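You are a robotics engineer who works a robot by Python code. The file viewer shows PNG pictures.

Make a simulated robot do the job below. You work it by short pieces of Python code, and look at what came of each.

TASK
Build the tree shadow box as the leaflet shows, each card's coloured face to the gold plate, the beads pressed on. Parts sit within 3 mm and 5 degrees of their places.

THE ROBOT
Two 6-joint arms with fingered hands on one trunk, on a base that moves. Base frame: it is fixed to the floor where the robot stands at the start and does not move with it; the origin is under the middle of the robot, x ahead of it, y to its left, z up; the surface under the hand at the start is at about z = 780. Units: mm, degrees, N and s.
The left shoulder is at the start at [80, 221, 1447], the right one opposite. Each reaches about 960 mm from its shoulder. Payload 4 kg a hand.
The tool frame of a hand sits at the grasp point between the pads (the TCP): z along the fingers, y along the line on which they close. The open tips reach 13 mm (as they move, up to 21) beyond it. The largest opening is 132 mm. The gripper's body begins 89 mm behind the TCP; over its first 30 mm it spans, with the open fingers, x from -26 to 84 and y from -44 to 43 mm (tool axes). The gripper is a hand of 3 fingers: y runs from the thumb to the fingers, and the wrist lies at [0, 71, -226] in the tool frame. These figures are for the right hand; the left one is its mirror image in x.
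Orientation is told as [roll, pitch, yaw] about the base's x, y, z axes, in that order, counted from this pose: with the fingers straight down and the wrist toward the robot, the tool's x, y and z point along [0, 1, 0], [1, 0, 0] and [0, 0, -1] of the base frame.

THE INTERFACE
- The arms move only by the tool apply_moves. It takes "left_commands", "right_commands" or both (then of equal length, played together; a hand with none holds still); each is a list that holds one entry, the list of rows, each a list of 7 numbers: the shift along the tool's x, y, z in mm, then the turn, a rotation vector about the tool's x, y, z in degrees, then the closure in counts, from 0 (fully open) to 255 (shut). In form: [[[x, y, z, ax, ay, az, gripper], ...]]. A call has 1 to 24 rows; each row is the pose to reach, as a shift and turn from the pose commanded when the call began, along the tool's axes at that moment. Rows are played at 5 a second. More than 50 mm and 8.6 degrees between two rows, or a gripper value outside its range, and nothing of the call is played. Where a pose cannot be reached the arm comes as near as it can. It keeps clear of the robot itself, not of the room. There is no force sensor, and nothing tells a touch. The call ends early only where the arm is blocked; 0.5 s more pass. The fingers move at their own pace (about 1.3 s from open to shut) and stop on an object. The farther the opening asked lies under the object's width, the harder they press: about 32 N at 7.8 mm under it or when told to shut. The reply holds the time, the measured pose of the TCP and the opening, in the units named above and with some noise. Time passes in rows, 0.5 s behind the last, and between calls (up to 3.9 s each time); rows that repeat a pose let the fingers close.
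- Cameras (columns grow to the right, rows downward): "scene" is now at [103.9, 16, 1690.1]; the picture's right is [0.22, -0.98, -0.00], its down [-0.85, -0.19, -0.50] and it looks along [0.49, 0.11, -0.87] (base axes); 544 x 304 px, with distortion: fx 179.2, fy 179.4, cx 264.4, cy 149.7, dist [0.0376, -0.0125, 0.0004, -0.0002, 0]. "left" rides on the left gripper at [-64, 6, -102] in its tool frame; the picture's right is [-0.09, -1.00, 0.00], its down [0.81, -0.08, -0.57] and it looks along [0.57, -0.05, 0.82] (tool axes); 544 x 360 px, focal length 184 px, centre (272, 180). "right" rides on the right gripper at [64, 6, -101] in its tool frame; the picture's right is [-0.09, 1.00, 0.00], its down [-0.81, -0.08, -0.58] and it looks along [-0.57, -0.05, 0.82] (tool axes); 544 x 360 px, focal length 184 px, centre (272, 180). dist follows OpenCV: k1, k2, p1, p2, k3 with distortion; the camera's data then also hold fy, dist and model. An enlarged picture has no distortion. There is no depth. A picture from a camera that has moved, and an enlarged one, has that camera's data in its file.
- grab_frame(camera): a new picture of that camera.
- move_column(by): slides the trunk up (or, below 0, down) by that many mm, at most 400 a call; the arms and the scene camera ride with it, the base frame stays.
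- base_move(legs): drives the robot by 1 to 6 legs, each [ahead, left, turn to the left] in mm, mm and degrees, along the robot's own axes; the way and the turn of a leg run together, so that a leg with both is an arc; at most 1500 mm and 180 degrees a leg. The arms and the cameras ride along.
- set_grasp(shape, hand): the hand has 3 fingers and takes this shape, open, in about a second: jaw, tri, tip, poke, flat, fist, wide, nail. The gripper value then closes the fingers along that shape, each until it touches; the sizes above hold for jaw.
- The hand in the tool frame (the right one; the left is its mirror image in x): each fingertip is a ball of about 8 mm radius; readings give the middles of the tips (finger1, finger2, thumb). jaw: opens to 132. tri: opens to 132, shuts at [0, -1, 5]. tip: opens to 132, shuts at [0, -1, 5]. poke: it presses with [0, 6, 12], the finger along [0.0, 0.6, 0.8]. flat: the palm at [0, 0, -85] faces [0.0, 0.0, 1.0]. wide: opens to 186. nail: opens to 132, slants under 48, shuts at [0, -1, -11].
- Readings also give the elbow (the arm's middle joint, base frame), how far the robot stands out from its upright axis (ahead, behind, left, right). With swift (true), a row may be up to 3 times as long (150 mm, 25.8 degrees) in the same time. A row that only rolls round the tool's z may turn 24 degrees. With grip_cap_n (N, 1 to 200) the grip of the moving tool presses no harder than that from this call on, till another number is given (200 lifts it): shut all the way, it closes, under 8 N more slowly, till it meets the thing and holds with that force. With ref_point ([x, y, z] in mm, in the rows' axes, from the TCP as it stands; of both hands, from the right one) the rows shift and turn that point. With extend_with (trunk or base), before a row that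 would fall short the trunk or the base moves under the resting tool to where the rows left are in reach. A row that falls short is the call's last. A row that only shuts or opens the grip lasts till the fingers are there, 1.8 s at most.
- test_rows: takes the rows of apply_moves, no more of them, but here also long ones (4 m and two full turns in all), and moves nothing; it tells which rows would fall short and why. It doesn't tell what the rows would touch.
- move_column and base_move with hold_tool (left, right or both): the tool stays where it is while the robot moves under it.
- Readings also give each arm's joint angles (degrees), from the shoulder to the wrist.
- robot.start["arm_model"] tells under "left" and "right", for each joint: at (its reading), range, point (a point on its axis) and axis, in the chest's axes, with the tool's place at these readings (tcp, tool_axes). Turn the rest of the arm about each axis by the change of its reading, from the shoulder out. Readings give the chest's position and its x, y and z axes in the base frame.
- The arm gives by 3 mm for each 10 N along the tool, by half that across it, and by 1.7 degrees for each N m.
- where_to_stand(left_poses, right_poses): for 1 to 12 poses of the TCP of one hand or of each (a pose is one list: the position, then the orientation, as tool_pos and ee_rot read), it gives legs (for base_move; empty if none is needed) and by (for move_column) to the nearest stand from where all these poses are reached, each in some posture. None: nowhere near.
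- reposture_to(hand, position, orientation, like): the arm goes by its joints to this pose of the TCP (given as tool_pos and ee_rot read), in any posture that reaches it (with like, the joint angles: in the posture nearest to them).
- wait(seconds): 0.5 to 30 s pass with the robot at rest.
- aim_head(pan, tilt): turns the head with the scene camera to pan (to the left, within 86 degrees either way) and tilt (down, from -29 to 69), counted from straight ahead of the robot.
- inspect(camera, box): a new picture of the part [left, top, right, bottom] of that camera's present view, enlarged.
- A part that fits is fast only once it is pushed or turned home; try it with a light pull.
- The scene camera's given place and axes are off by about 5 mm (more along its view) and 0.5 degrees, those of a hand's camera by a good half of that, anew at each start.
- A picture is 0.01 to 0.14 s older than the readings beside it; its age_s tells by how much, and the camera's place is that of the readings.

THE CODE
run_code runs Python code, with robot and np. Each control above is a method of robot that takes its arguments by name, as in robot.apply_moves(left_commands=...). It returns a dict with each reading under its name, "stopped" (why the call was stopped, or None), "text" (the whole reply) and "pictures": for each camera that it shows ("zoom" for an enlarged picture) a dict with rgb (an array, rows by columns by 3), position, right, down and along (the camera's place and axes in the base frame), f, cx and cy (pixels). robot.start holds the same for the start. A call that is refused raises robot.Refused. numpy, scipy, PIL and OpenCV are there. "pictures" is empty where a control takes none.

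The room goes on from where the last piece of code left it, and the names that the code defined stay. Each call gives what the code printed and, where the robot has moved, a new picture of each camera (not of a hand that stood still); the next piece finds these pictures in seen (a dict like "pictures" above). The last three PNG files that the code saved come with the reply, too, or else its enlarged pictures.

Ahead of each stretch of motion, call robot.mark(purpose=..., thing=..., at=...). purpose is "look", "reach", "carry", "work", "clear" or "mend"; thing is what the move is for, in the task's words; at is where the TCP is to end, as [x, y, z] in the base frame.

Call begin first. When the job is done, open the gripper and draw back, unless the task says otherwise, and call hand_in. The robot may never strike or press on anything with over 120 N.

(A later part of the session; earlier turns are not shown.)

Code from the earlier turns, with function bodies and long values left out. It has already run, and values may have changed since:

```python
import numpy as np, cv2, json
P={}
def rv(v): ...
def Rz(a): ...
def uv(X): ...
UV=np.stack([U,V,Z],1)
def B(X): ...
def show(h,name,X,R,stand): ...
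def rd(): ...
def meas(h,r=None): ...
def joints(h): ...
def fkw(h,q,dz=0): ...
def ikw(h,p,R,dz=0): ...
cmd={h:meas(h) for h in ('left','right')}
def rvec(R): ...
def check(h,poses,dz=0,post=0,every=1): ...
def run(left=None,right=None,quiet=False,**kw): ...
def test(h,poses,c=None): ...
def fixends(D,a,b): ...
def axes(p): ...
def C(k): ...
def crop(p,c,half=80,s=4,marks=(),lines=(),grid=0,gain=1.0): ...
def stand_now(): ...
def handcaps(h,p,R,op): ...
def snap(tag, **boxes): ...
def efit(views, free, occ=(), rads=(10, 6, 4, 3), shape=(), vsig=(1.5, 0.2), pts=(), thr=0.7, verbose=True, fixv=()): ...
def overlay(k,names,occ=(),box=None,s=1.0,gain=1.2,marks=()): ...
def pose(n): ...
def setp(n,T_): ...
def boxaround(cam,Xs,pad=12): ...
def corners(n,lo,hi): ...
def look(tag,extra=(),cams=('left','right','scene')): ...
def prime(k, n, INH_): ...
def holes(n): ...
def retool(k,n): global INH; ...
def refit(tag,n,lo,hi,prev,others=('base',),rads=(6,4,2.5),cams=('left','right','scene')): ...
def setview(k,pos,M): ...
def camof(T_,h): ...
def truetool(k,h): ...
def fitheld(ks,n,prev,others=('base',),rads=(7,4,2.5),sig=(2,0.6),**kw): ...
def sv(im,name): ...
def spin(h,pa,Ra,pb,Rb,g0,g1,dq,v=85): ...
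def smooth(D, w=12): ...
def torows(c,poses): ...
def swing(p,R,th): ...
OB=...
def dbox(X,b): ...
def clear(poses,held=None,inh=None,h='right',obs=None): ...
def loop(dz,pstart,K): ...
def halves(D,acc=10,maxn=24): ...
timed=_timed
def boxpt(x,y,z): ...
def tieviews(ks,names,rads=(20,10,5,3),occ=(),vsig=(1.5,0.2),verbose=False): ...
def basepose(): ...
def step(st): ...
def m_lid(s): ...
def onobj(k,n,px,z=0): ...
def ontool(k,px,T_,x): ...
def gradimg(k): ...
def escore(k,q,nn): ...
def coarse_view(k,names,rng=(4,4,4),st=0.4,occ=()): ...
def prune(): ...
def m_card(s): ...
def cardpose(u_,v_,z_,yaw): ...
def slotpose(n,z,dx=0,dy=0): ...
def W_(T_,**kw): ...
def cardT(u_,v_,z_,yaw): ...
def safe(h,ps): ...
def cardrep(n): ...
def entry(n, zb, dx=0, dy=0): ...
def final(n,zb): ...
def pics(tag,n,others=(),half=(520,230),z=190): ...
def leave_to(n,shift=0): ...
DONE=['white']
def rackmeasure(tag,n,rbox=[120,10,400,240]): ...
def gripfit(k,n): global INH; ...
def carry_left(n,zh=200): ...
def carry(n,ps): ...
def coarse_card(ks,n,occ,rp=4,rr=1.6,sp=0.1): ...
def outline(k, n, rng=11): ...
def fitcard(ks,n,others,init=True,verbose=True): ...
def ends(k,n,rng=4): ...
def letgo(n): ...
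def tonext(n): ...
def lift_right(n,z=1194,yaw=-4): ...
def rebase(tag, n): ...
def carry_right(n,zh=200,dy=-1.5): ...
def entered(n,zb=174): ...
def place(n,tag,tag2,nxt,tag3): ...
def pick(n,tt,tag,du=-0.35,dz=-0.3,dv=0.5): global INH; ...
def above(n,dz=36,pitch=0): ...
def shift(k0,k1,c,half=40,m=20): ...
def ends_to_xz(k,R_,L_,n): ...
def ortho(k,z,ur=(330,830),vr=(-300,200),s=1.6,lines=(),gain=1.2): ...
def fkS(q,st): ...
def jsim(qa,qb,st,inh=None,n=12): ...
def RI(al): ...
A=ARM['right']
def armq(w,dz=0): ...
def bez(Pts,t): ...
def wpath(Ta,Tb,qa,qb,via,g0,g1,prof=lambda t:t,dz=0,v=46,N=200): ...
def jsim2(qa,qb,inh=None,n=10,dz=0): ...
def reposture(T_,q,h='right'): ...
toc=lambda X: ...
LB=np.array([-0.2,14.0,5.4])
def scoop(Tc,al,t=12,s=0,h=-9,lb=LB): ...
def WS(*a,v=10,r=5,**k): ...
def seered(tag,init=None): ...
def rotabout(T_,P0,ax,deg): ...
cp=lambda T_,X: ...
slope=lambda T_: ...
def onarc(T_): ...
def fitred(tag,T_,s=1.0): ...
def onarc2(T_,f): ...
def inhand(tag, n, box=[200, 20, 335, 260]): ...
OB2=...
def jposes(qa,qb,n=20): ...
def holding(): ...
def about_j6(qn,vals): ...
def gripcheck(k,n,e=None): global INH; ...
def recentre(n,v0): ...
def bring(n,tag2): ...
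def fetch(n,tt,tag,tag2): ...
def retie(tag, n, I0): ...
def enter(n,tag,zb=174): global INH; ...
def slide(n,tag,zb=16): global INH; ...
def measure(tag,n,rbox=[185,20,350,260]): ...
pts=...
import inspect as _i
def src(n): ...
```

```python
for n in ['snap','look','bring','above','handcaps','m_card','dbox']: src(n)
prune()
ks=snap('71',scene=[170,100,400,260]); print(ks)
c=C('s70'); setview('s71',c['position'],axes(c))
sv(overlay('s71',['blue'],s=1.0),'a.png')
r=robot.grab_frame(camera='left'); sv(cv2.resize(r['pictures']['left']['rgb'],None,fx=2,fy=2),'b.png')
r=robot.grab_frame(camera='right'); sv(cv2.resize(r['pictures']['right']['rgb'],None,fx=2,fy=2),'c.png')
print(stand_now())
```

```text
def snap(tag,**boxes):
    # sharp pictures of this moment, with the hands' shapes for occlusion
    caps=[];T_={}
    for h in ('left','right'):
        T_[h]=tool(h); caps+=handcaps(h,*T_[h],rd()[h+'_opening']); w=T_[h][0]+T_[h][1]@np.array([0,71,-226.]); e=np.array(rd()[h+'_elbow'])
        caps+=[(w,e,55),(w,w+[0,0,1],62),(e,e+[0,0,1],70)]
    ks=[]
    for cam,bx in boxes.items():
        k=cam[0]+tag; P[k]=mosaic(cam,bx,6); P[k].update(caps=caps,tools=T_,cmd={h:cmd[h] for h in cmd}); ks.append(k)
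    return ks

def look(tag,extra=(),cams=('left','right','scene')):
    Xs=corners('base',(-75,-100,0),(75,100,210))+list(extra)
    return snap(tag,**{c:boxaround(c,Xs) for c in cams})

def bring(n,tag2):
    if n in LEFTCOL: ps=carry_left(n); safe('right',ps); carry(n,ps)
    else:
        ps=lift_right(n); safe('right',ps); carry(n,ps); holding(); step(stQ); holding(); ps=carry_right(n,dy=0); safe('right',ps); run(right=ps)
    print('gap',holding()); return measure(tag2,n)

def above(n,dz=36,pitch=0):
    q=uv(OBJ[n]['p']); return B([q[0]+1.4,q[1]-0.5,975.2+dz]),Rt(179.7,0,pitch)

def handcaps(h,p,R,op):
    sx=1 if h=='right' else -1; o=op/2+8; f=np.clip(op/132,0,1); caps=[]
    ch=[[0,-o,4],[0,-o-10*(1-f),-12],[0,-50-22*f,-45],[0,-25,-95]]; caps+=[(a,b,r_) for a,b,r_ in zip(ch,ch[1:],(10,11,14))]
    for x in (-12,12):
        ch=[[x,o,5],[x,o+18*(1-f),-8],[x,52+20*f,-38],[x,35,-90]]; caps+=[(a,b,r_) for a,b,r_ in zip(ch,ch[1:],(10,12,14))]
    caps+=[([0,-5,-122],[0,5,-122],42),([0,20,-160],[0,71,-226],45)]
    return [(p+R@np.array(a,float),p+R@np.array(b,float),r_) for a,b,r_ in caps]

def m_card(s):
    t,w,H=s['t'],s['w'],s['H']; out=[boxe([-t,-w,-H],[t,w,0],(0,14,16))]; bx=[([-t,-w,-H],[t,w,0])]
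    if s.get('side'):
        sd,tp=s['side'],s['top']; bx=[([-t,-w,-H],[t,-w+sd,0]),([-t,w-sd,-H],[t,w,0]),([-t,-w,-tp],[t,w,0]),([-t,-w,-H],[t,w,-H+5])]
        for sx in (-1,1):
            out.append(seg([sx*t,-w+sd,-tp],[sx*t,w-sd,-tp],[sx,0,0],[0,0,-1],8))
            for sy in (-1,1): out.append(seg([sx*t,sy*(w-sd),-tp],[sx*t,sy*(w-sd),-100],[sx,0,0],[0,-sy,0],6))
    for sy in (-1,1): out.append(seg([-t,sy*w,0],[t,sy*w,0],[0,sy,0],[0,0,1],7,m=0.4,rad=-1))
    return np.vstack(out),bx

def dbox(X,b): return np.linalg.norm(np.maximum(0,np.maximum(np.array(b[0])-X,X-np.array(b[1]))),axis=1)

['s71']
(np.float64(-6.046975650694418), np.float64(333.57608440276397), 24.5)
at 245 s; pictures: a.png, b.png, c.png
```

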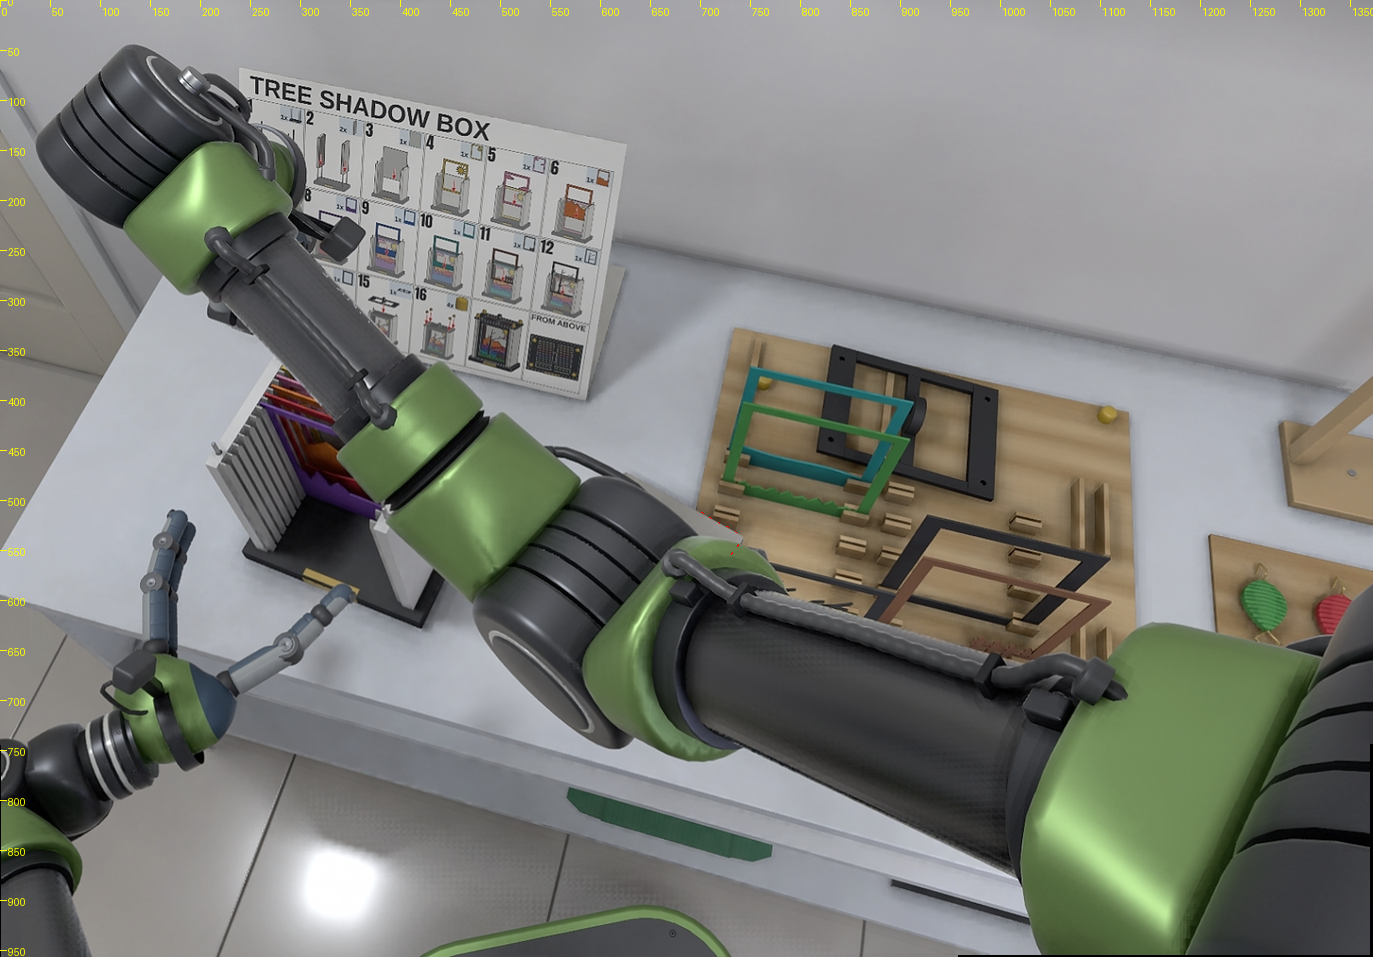

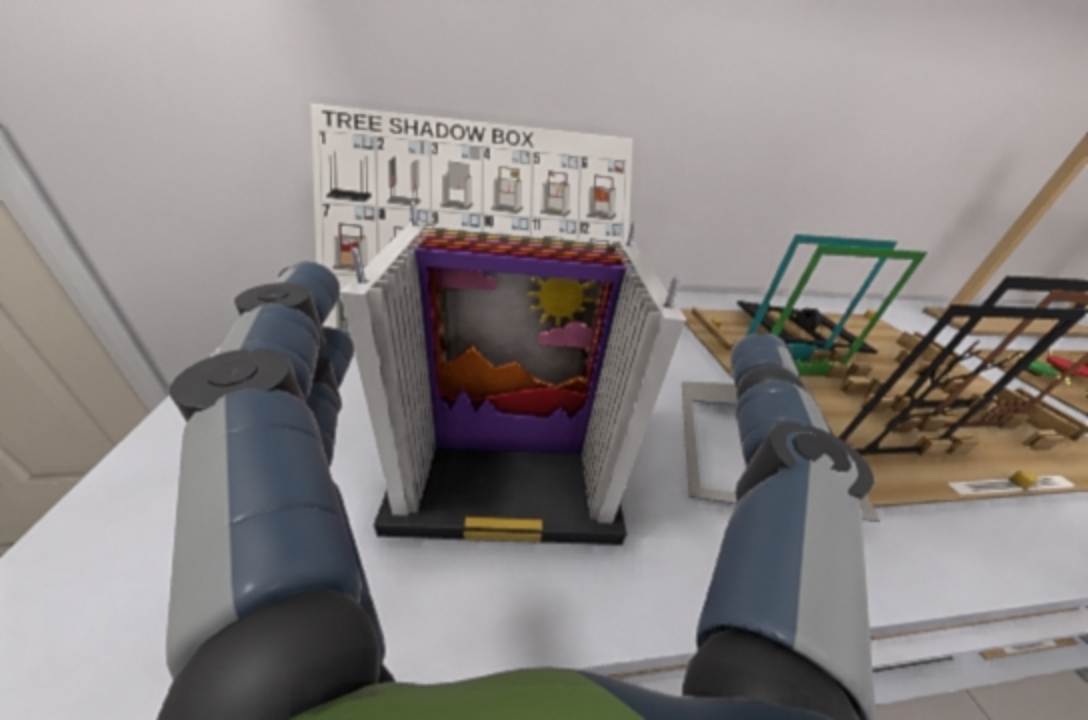

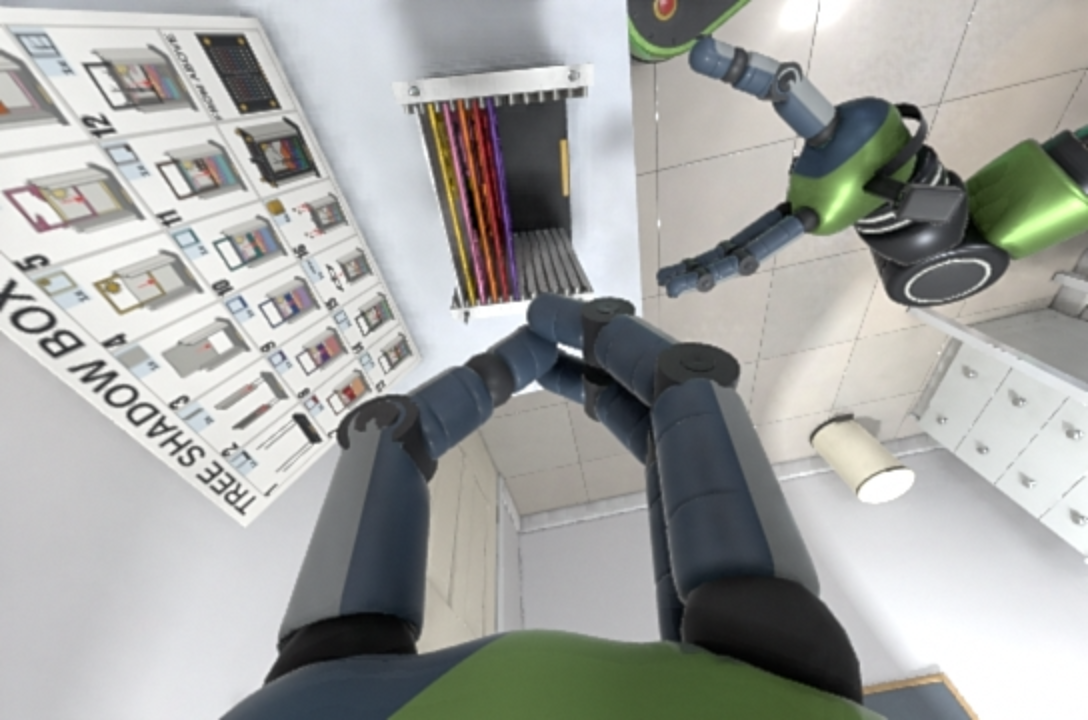

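```python
Tc=pose('blue')
print([np.round(uv(cp(Tc,x)),1) for x in ((0,75,0),(0,-75,0),(0,75,-190),(0,-75,-190))], UV.T@Tc[1])
Te=scoop(Tc,36,32,2.5,-11.5); print(uv(Te[0]),uv(Te[0]+Te[1]@A.wt),UV.T@Te[1])
for st in [(-6,333.6,24.5),(-6,420,24.5),(-6,500,24.5),(-60,333.6,24.5),(-6,172,24.5)]:
    for dz in (134,60,20,-20,-60):
        show('right',str(st[:2])+str(dz),uv(Te[0]),Te[1],(*st,dz))
print(A.lo if hasattr(A,'lo') else dir(A))
print({k:v for k,v in rd().items() if k not in ('pictures','text')})
```

```text
[array([425. , 513.9, 780.4]), array([367.7, 379.8, 815.7]), array([599.7, 439.2, 780.1]), array([542.4, 305.1, 815.5])] [[ 0.09  0.38 -0.92]
 [ 0.22  0.89  0.39]
 [ 0.97 -0.24  0.  ]]
[390.21 416.19 808.57] [191.23 520.59 882.24] [[-0.38 -0.62  0.69]
 [-0.89  0.06 -0.44]
 [ 0.24 -0.79 -0.57]]
(-6, 333.6)134 [390 416 809] d=785 
(-6, 333.6)60 [390 416 809] d=720 
(-6, 333.6)20 [390 416 809] d=685 [([-60, 8, 48, -84, -106, -70], 8), ([-60, 8, 48, 96, 106, 110], 8)]
(-6, 333.6)-20 [390 416 809] d=651 [([-60, 3, 63, -86, -107, -80], 8), ([-60, 3, 63, 94, 107, 100], 8)]
(-6, 333.6)-60 [390 416 809] d=618 [([-60, 0, 74, -89, -107, -88], 7), ([-60, 0, 74, 91, 107, 92], 7)]
(-6, 420)134 [390 416 809] d=750 
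(-6, 420)60 [390 416 809] d=681 [([-58, -1, 50, -83, -104, -63], 11), ([-58, -1, 50, 97, 104, 117], 11)]
(-6, 420)20 [390 416 809] d=645 [([-58, -6, 65, -85, -105, -72], 10), ([-58, -6, 65, 95, 105, 108], 10)]
(-6, 420)-20 [390 416 809] d=609 [([-58, -10, 77, -87, -105, -80], 9), ([-58, -10, 77, 93, 105, 100], 9)]
(-6, 420)-60 [390 416 809] d=573 [([-58, -13, 87, -89, -106, -88], 9), ([-58, -13, 87, 91, 106, 92], 9)]
(-6, 500)134 [390 416 809] d=725 
(-6, 500)60 [390 416 809] d=654 [([-56, -13, 62, -85, -102, -63], 13), ([-56, -13, 62, 95, 102, 117], 13)]
(-6, 500)20 [390 416 809] d=616 [([-56, -18, 75, -86, -102, -71], 12), ([-56, -18, 75, 94, 102, 109], 12)]
(-6, 500)-20 [390 416 809] d=578 [([-56, -21, 86, -88, -103, -78], 12), ([-56, -21, 86, 92, 103, 102], 12)]
(-6, 500)-60 [390 416 809] d=540 [([-56, -24, 95, -89, -103, -85], 12), ([-56, -24, 95, 91, 103, 95], 12)]
(-60, 333.6)134 [390 416 809] d=789 
(-60, 333.6)60 [390 416 809] d=724 
(-60, 333.6)20 [390 416 809] d=690 [([-52, 10, 46, -88, -99, -70], 15), ([-52, 10, 46, 92, 99, 110], 15)]
(-60, 333.6)-20 [390 416 809] d=656 [([-52, 5, 61, -90, -99, -80], 15), ([-52, 5, 61, 90, 99, 100], 15)]
(-60, 333.6)-60 [390 416 809] d=623 [([-52, 1, 72, -91, -99, -88], 15), ([-52, 1, 72, 89, 99, 92], 15)]
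(-6, 172)134 [390 416 809] d=870 
(-6, 172)60 [390 416 809] d=812 
(-6, 172)20 [390 416 809] d=781 
(-6, 172)-20 [390 416 809] d=752 
(-6, 172)-60 [390 416 809] d=723 
['L1', 'L2', 'R', '__class__', '__delattr__', '__dict__', '__dir__', '__doc__', '__eq__', '__firstlineno__', '__format__', '__ge__', '__getattribute__', '__getstate__', '__gt__', '__hash__', '__init__', '__init_subclass__', '__le__', '__lt__', '__module__', '__ne__', '__new__', '__reduce__', '__reduce_ex__', '__repr__', '__setattr__', '__sizeof__', '__static_attributes__', '__str__', '__subclasshook__', '__weakref__', 'ax', 'az0', 'fk', 'ik', 'margin', 'p1', 'p2', 'pt', 'q0', 'rng', 'sg', 'sh', 'tcp', 'w', 'wt']
{'stopped': None, 'time': 244.7, 'left_tool_pos': [498.6, 586.1, 1010.2], 'left_ee_rot': [-90.0, -0.1, 67.6], 'left_opening': 131.9, 'left_shape': 'jaw', 'left_fingertips': [[-12.1, 73.5, 5.3], [12.2, 74.6, 4.3], [-0.4, -75.0, 3.9]], 'left_joint angles': [31.7, -8.9, 0.0, 70.9, 83.1, -102.5, -28.9], 'left_elbow': [104.6, 545.7, 1205.3], 'right_tool_pos': [621.4, 548.5, 1189.5], 'right_ee_rot': [-0.3, -5.6, 158.9], 'right_opening': 0.3, 'right_shape': 'jaw', 'right_fingertips': [[12.4, 4.1, 4.0], [-11.6, 2.4, 2.7], [1.1, -3.3, 1.1]], 'right_joint angles': [-39.2, 36.6, 0.0, 79.8, -32.7, -101.1, -120.4], 'right_elbow': [362.1, 320.2, 1300.7], "right joints allow a turn about the tool's z of": [30.0, -50.0], 'trunk travel left (down, up)': [-835.0, 5.0], 'robot x, y, heading': [77.1, 324.6, 10.1], 'stands out': [631.0, 290.0, 414.0, 320.0], 'chest position': [82.4, 331.0, 1581.2], 'chest axes': [[0.9845, 0.1756, -0.002], [-0.1756, 0.9845, -0.0011], [0.0018, 0.0014, 1.0]], 'head pan, tilt': [-10.0, 54.9]}
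at 245 s; pictures: none, as the robot has not moved
```

```python
DZ=-135
TT=32
Tpre=scoop(Tc,36,TT,-30,10)
Thi=(Tpre[0]+[0,0,-DZ],Tpre[1])
qn=np.array(joints('right'),float); print(qn)
qb=ikw('right',*Thi)[0][0]; print(qb)
ps=jsim2(qn,qb)
clear(ps,obs=OB2)
# raising about the lower edge
P0=cp(Tc,(0,75,-190)); ax=-Tc[1][:,1]
for a in (0,10,20,30):
    T_=rotabout(Tc,P0,-ax,a); Tt=scoop(T_,36-a,TT,2.5,-9.5); s,d=ikw('right',*Tt,DZ); print(a,round(slope(T_),1),np.round(uv(Tt[0])),round(d),np.round(s[0]),A.margin(s[0]).min().round(1))
for a in (45,60,75,85):
    T_=rotabout(Tc,P0,-ax,a); Tt=scoop(T_,6,TT,2.5,-9.5); s,d=ikw('right',*Tt,DZ); print(a,round(slope(T_),1),np.round(uv(Tt[0])),round(d),np.round(s[0]),A.margin(s[0]).min().round(1))
print([k for k in P])
```

```text
[ -39.2   36.6   79.8  -32.7 -101.1 -120.4]
[ -64.94    4.11   62.63  -84.69 -111.34  -80.15]
0.00 tcp [ 465  686 1188] wrist [ 417  690 1419] z-axis [-0.09  0.02 -1.  ]
0.10 tcp [ 446  668 1148] wrist [ 390  695 1377] z-axis [-0.06 -0.06 -1.  ]
0.20 tcp [ 429  647 1113] wrist [ 363  695 1334] z-axis [-0.01 -0.14 -0.99]
0.30 tcp [ 413  623 1080] wrist [ 335  690 1293] z-axis [ 0.05 -0.22 -0.97]
0.40 tcp [ 400  596 1052] wrist [ 307  681 1252] z-axis [ 0.12 -0.29 -0.95]
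0.50 tcp [ 388  569 1027] wrist [ 279  668 1212] z-axis [ 0.2  -0.35 -0.91]
0.60 tcp [ 380  540 1007] wrist [ 253  650 1174] z-axis [ 0.29 -0.41 -0.87]
0.70 tcp [373 512 991] wrist [ 228  628 1137] z-axis [ 0.38 -0.45 -0.81]
0.80 tcp [368 484 978] wrist [ 204  601 1102] z-axis [ 0.49 -0.47 -0.74]
0.90 tcp [366 457 969] wrist [ 183  571 1068] z-axis [ 0.59 -0.47 -0.66]
1.00 tcp [364 432 964] wrist [ 165  537 1038] z-axis [ 0.69 -0.44 -0.57]
{'cardsL': (111, 10), 'board': (115, 10)}
0 0.1 [390. 417. 811.] 660 [ -60.    3.   60.  -86. -107.  -77.] 8.1
10 9.8 [395. 423. 842.] 637 [ -60.    2.   68.  -88. -107.  -84.] 8.3
20 19.5 [404. 427. 873.] 614 [ -58.    0.   75.  -90. -106.  -90.] 9.5
30 29.2 [418. 429. 903.] 593 [ -56.   -1.   82.  -92. -103.  -95.] 11.7
45 43.5 [451. 425. 941.] 533 [ -47.   -1.   97.  -80.  -98. -109.] 16.9
60 57.4 [491. 416. 969.] 500 [ -35.    3.  105.  -65.  -97. -122.] 18.2
75 69.9 [535. 401. 986.] 501 [ -22.   11.  104.  -50. -100. -132.] 15.5
85 75.5 [566. 389. 991.] 522 [ -14.   17.  100.  -41. -102. -137.] 12.8
['s0', 'r0', 'l0', 'sb', 'sh', 'l0b', 'sh2', 's1', 'so', 'r1', 'r2', 'l2', 'r3', 'l3', 's3', 'r3z', 'r4', 'r5', 'r6', 'l6', 'r6w', 'r6f', 'tmp_scene', 'tmp_left', 'tmp_right', 'l7', 'r7', 's7', 'l8', 'r8', 's8', 'l9', 'r9', 's9', 'l10', 'r10', 's10', 'l11', 'r11', 's11', 'r12', 'l12', 'r13', 'l14', 'r14', 's14', 'l15', 'r15', 's15', 'l16', 'r16', 's16', 'l17', 'r17', 's17', 'l18', 'r18', 's18', 'l19', 'r19', 's19', 'l20', 's20', 'r21', 'l21', 'r22', 'l22', 'r23', 'l23', 'r24', 'r25', 'l26', 's26', 'r26', 'l27', 's27', 'r27', 'l28', 's28', 'r28', 'r29', 'r30', 'l31', 's31', 'r31', 'l32', 's32', 'r32', 'l33', 'r34', 'r35', 'l36', 'l37', 's37', 'r37', 'l38', 's38', 'r38', 'r39', 'r40', 'l41', 's41', 'r41', 'l42', 's42', 'r42', 'r43', 'r44',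 'l45', 's45', 'r45', 's46', 'l46', 's47', 'l47', 'r48', 's48', 'l48', 'r49', 's49', 'r50', 's50', 'r51', 's51', 'r52', 's52', 'r53', 's53', 'r54', 's54', 'r55', 's55', 'r56', 'r57', 'r59', 's59', 'r60', 'l60', 'l61', 's61', 'r61', 'l62', 's62', 'r62', 'r63', 'r64', 'l65', 's65', 'r65', 'l66', 's66', 'r66', 'r67', 'r68', 's70', 'l70', 's71']
at 245 s; pictures: none, as the robot has not moved
```

```python
cmd['right']=meas('right')
OB3=dict(OB2); OB3.update(rods=OB['rods'],lefthand=([100,600,925],[355,830,1100]),leaf=OB['leaf'])
D=[]
for t in np.linspace(0,1,120):
    p,R=fkw('right',qn*(1-t)+qb*t); D.append((p+B([10*np.sin(np.pi*t),-25*np.sin(np.pi*t),60*np.sin(np.pi*t)]),R,255+(231.5-255)*min(1,2*t),42))
D=fixends(D,cmd['right'],Thi); ps=timed(D,12)
check('right',ps); clear(ps,obs=OB3); test('right',ps)
clear([(*Tpre,231.5)],obs=OB3); check('right',[(*Tpre,231.5)],dz=DZ)
```

```text
0 [ 463  682 1186] tilt 5 wrist [ 413  690 1417] low 1173 d 598 ([-39, 36, 80, -34, -102, -120], 13.0)
1 [ 455  669 1175] tilt 5 wrist [ 402  689 1406] low 1163 d 595 ([-40, 35, 81, -36, -104, -120], 11.5)
2 [ 442  647 1160] tilt 6 wrist [ 382  684 1386] low 1146 d 590 ([-42, 32, 82, -41, -106, -118], 9.1)
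3 [ 427  616 1139] tilt 11 wrist [ 355  675 1357] low 1123 d 583 ([-44, 28, 84, -47, -108, -117], 6.7)
4 [ 413  583 1118] tilt 16 wrist [ 326  663 1323] low 1100 d 577 ([-47, 23, 86, -54, -110, -116], 5.1)
5 [ 400  551 1094] tilt 22 wrist [ 296  648 1284] low 1075 d 575 ([-50, 18, 86, -61, -110, -113], 4.6)
6 [ 390  522 1070] tilt 29 wrist [ 266  630 1240] low 1048 d 579 ([-52, 14, 85, -67, -110, -109], 4.6)
7 [ 381  496 1044] tilt 35 wrist [ 238  611 1193] low 1021 d 589 ([-55, 10, 83, -72, -110, -103], 4.8)
8 [ 374  473 1018] tilt 41 wrist [ 212  591 1145] low 994 d 604 ([-58, 7, 78, -76, -110, -97], 4.9)
9 [368 454 994] tilt 47 wrist [ 189  569 1098] low 969 d 623 ([-61, 5, 72, -80, -110, -90], 4.6)
10 [365 442 977] tilt 52 wrist [ 174  553 1065] low 952 d 639 ([-63, 4, 67, -83, -111, -85], 4.2)
11 [363 436 968] tilt 54 wrist [ 166  542 1045] low 942 d 649 ([-65, 4, 64, -84, -111, -81], 3.8)
12 [362 434 965] tilt 55 wrist [ 163  538 1038] low 939 d 652 ([-65, 4, 63, -85, -111, -80], 3.7)
{'cardsL': (110, 12), 'board': (113, 12), 'rods': (65, 6), 'lefthand': (-31, 9)}
every row is in reach
right fingertips at the last pose, as now bent (base frame): [[452.0, 318.0, 961.0], [466.0, 337.0, 957.0], [461.0, 327.0, 966.0]]
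{'cardsL': (110, 0), 'board': (51, 0), 'rods': (114, 0), 'lefthand': (3, 0)}
0 [362 434 830] tilt 55 wrist [163 538 903] low 804 d 652 ([-65, 4, 63, -85, -111, -80], 3.7)
at 245 s; pictures: scene
```

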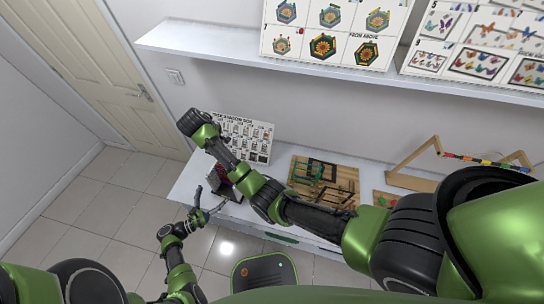

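```python
def lgap(ps):
    Tl=meas('left'); L=[]
    for a,b,r_ in handcaps('left',*Tl,132)+[(cp(Tl,(-64,6,-102)),cp(Tl,(-70,6,-110)),28),(cp(Tl,(0,71,-226)),cp(Tl,(0,71,-227)),70)]:
        L+=[(a+(b-a)*t,r_) for t in np.linspace(0,1,5)]
    out=[]
    for p,R,g in ps:
        Rr=[(a+(b-a)*t,r_) for a,b,r_ in handcaps('right',p,R,132*(1-g/255))+[(p+R@np.array([64,6,-102.]),p+R@np.array([70,6,-110.]),28),(p+R@A.wt,p+R@A.wt,75)] for t in np.linspace(0,1,5)]
        out.append(int(min(np.linalg.norm(x-y)-r1-r2 for x,r1 in L for y,r2 in Rr)))
    return out
g=lgap(ps); print(g, lgap([(Thi[0]-[0,0,z],Thi[1],231.5) for z in (0,45,90,135)]))
assert min(g)>25
robot.mark(purpose='mend',thing='blue card',at=[float(x) for x in Tpre[0]])
run(right=ps)
```

```text
[182, 174, 157, 130, 100, 79, 64, 49, 36, 45, 48, 55, 59] [59, 57, 67, 87]
right uv [362.67 432.38 965.  ] err [ 0.32 -1.23  0.49] rot err [-0.1  -0.13  0.01] open 11.6 q [ -64.9    4.9   61.   -84.6 -111.4  -79.3]
t 248.5 chest z 1581.9 stopped None
at 248 s; pictures: scene, right
```

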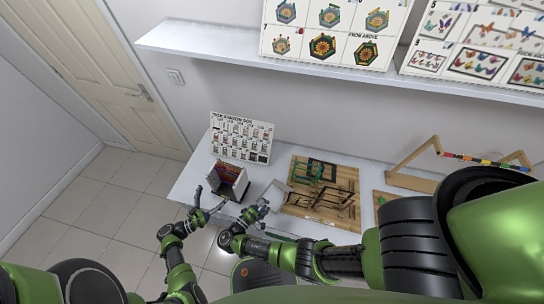

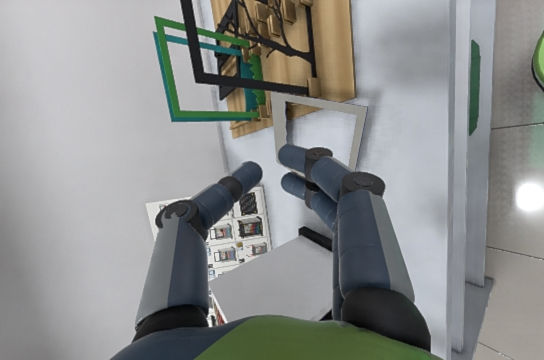

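```python
prune(); ks=snap('72',scene=[195,140,365,235],right=[150,10,385,260],left=[170,100,460,280])
setview('r72',*camof(cmd['right'],'right'))
rack=['teal','green','tree','brown','black']
print(coarse_view('s72',['base','wL','wR','lid','teal','green'],occ=DONE))
tieviews(['s72'],['base','wL','wR','lid','teal','green'],occ=DONE+['brown','black','tree'],rads=(6,4,3),vsig=(3,.3),verbose=True)
print(coarse_view('l72',['base','wL','wR'],occ=DONE))
tieviews(['l72'],['base','wL','wR'],occ=DONE,rads=(6,4,3),vsig=(2,.2),verbose=True)
sv(overlay('s72',['blue','base','wR','lid','teal','green','tree'],s=1.4),'a.png'); sv(overlay('r72',['blue','base','wR','teal','green','tree'],s=0.9),'b.png'); sv(overlay('l72',['blue','base','wR'],s=0.8),'c.png')
```

```text
(array([ 0.8, -0.8,  0.4]), 0.84, 0.67)
s72/base n=26 in=15 med=0.80 | s72/wL n=113 in=105 med=0.15 | s72/wR n=127 in=107 med=0.32 | s72/lid n=131 in=117 med=0.23 | s72/teal n=123 in=109 med=0.18 | s72/green n=130 in=75 med=0.53
s72 [ 0.46 -1.19  1.43 -0.04  0.02  0.05]
(array([-0. ,  2. ,  0.8]), 0.77, 0.29)
l72/base n=16 in=5 med=1.80 | l72/wL n=104 in=78 med=0.40 | l72/wR n=109 in=90 med=0.51
l72 [-2.79 -0.23 -0.83  0.06  0.19  0.07]
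at 248 s; pictures: a.png, b.png, c.png
```

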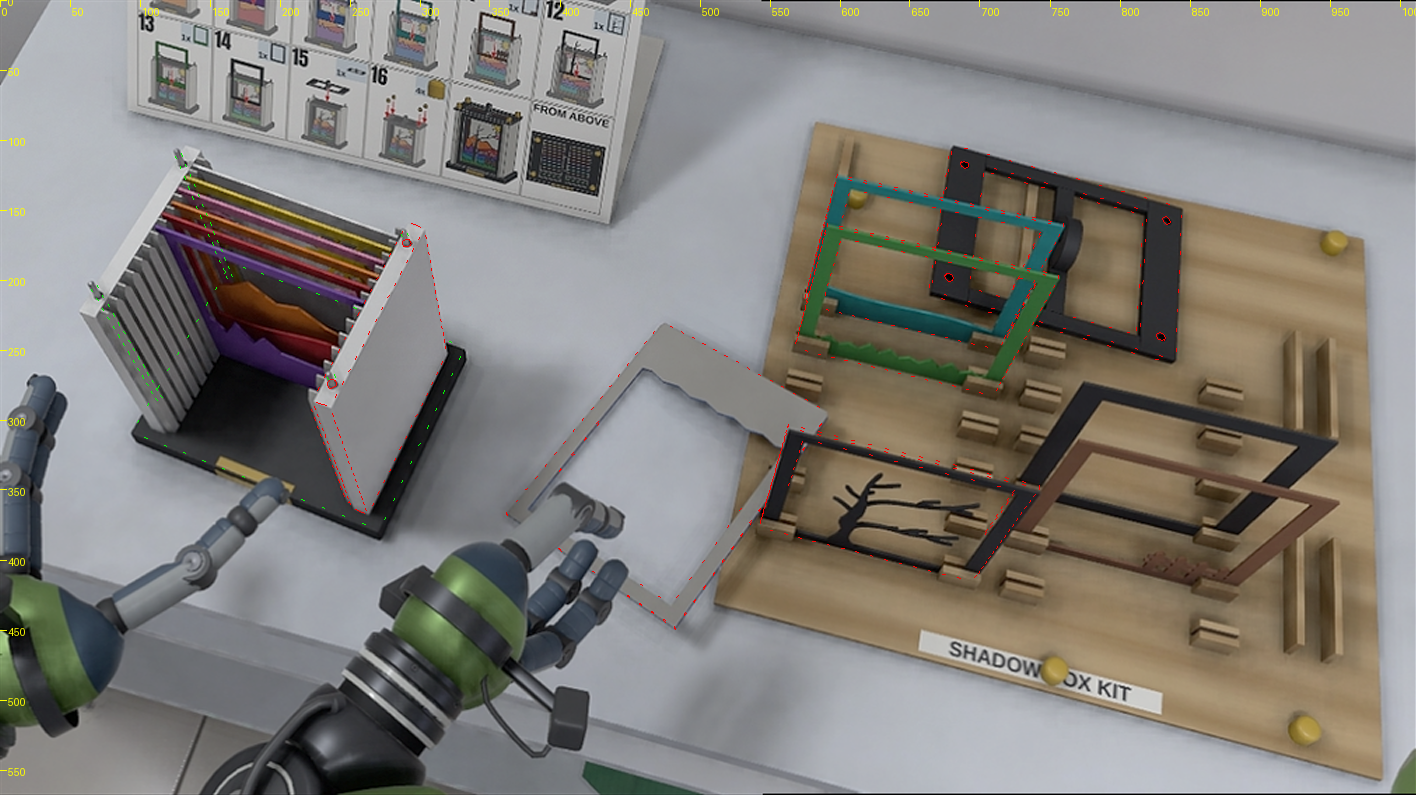

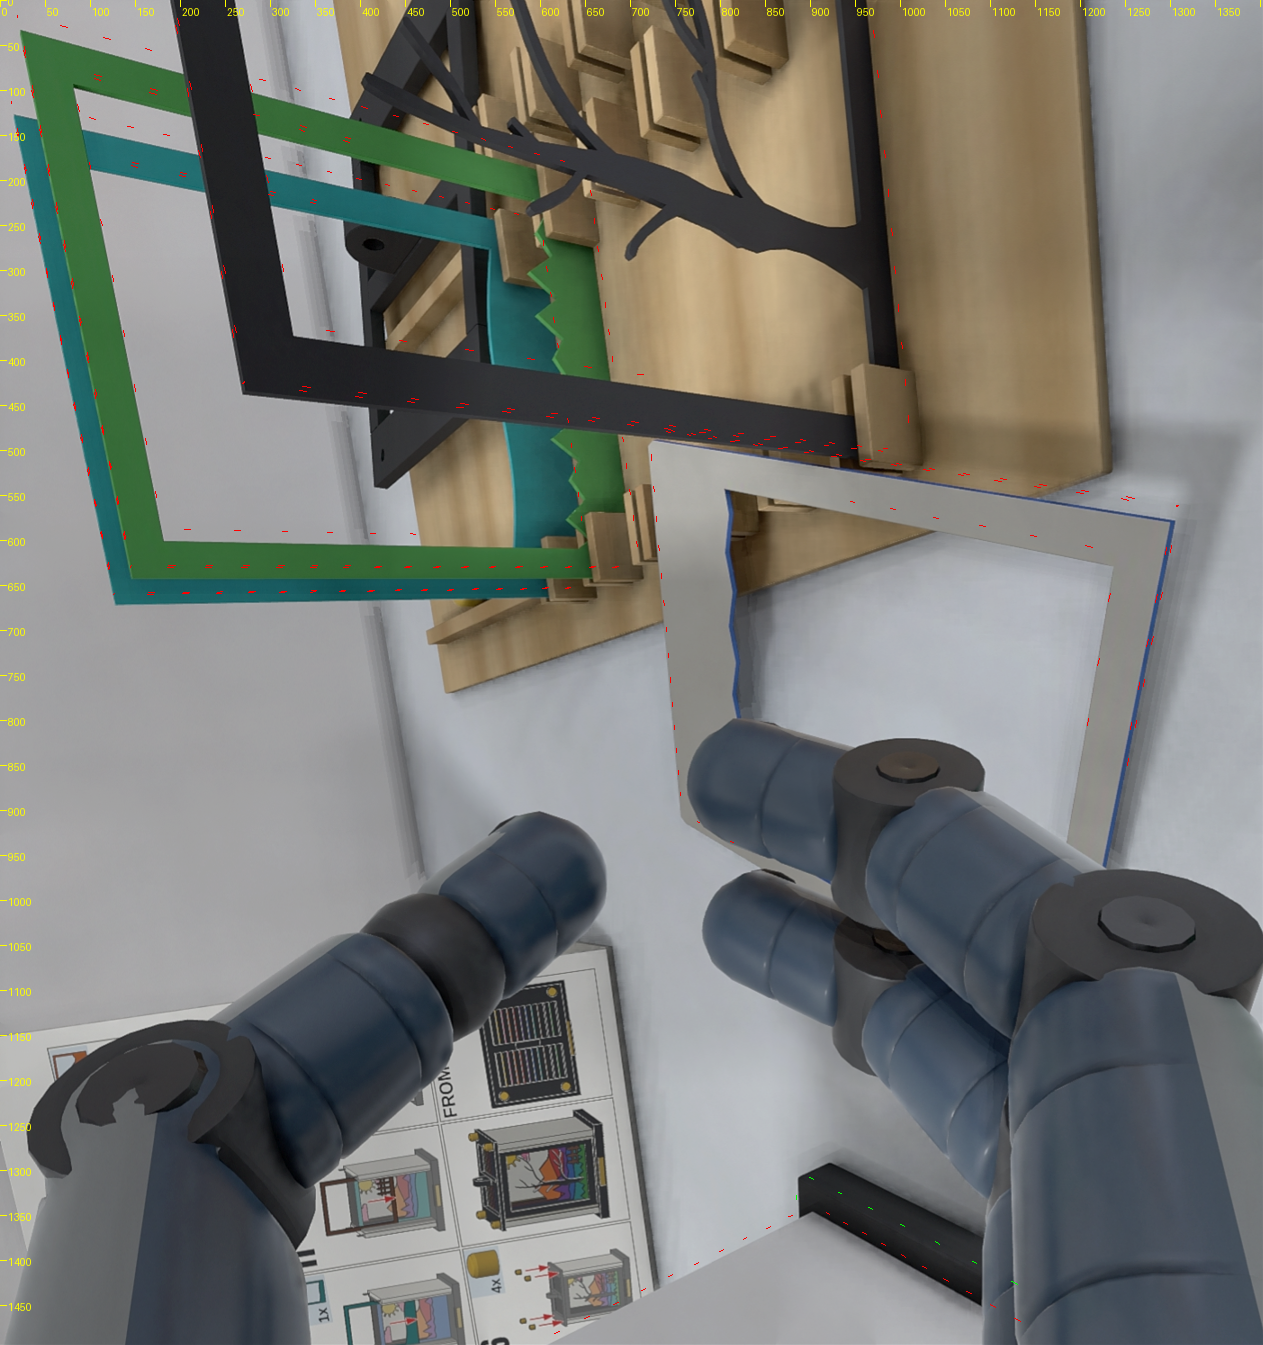

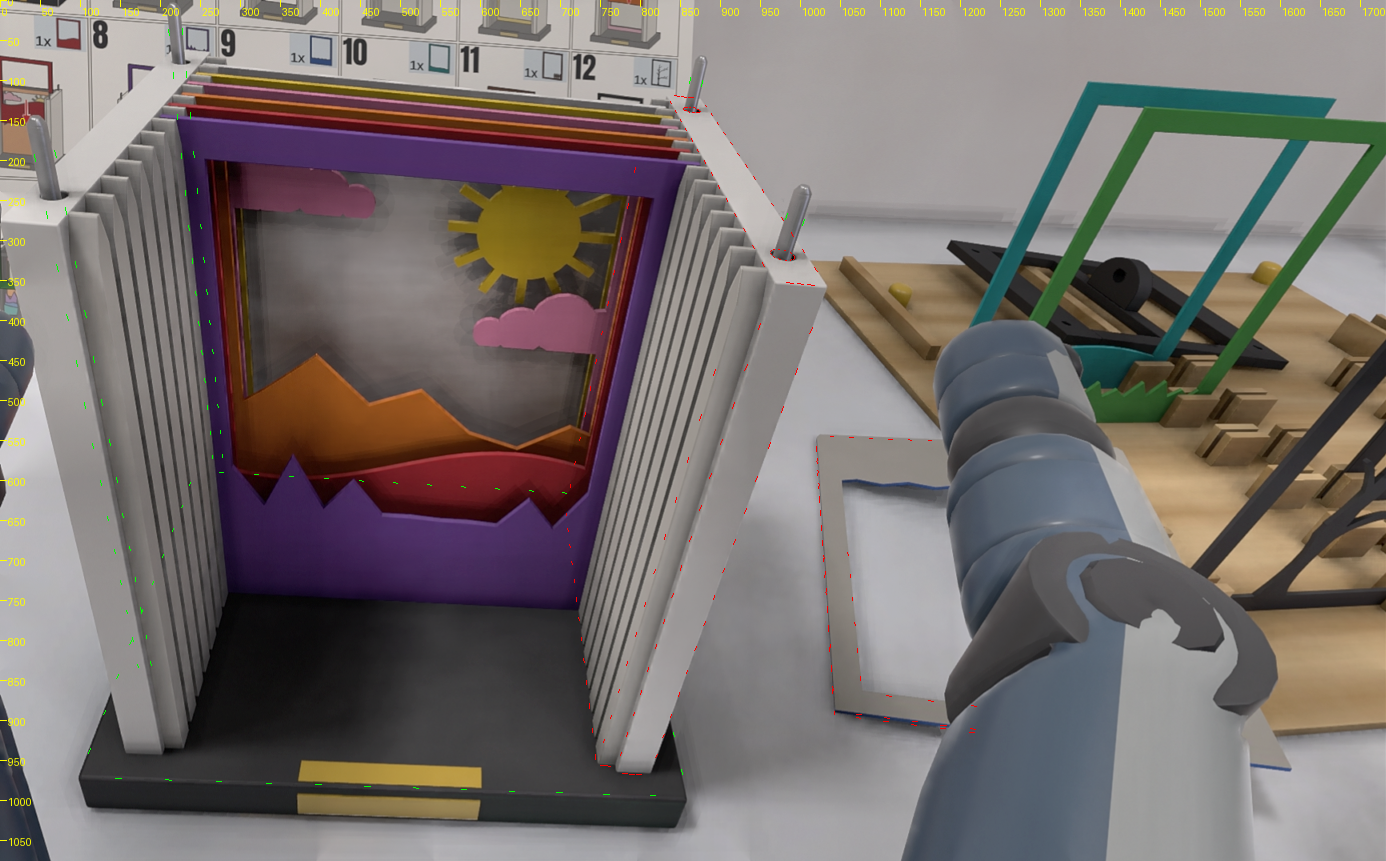

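```python
Tc0=pose('blue')
print(coarse_view('r72',['blue','base','wR','teal','green'],occ=['tree'],rng=(5,5,5),st=0.5))
efit({'r72':['blue','base','wR','teal','green','lid'],'s72':['blue','base','wL','wR','lid','teal','green'],'l72':['blue','base','wL','wR','teal','green']},{'blue':(2,1),'green':([1.5,1.5,.1],[.1,.7,.4]),'teal':([1.5,1.5,.1],[.1,.7,.4])},occ=DONE+['tree','brown','black'],rads=(8,5,3),vsig=(2.5,.25))
Tc=pose('blue'); print([np.round(uv(cp(Tc,x)),1) for x in ((0,75,0),(0,-75,0),(0,75,-190),(0,-75,-190))])
tt=truetool('r72','right'); print('tool',UV.T@(tt[0]-cmd['right'][0]),UV.T@rvec(tt[1]@cmd['right'][1].T)); print(rd()['right_fingertips'])
sv(overlay('r72',['blue','base','wR','teal','green','tree'],s=0.9),'a.png')
cs=[uv(cp(Tc,x))[:2] for x in ((0,75,0),(0,-75,0),(0,-75,-190),(0,75,-190),(0,75,0))]
sv(np.hstack([ortho(k,806,ur=(420,660),vr=(260,420),s=4,lines=[(cs,'cyan')]) for k in ('s72','s46')]),'b.png')
```

```text
(array([-1. , -3.5, -0.5]), 0.83, 0.27)
r72/blue n=71 in=59 med=0.42 | r72/base n=6 in=5 med=0.40 | r72/wR n=18 in=9 med=0.97 | r72/teal n=100 in=81 med=0.50 | r72/green n=122 in=91 med=0.41 | r72/lid n=65 in=62 med=0.33 | s72/blue n=95 in=77 med=0.41 | s72/base n=26 in=16 med=0.78 | s72/wL n=114 in=107 med=0.16 | s72/wR n=127 in=107 med=0.32 | s72/lid n=131 in=123 med=0.21 | s72/teal n=123 in=110 med=0.13 | s72/green n=129 in=87 med=0.34 | l72/blue n=62 in=53 med=0.30 | l72/base n=18 in=5 med=1.88 | l72/wL n=102 in=65 med=0.77 | l72/wR n=109 in=83 med=0.60 | l72/teal n=99 in=73 med=0.50 | l72/green n=93 in=71 med=0.50
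r72 [ 0.01  0.02 -2.14  0.03  0.1   0.05]
s72 [ 0.41 -1.46  1.82 -0.05  0.02  0.04]
l72 [-2.61 -0.8  -0.89 -0.08  0.15  0.13]
blue [395.91 447.57 798.98] [-89.38 -76.63  66.28] sd [0.32 0.1  0.21 0.04 0.07 0.14]
green [600.37 262.55 975.39] [ 0.12 -0.76 -0.48] sd [0.2  0.14 0.07 0.04 0.07 0.06]
teal [639.58 262.05 975.15] [ 0.08  0.11 -0.46] sd [0.21 0.13 0.07 0.04 0.09 0.07]
[array([424.5, 514.7, 781.6]), array([367.3, 380.4, 816.3]), array([599.3, 440.1, 781.2]), array([542. , 305.8, 815.8])]
tool [-1.04 -1.78 -0.86] [-0.13 -0.1  -0.19]
[[11.6, 14.2, 4.5], [-11.5, 14.4, 4.6], [-1.0, -15.2, 4.1]]
at 248 s; pictures: a.png, b.png
```

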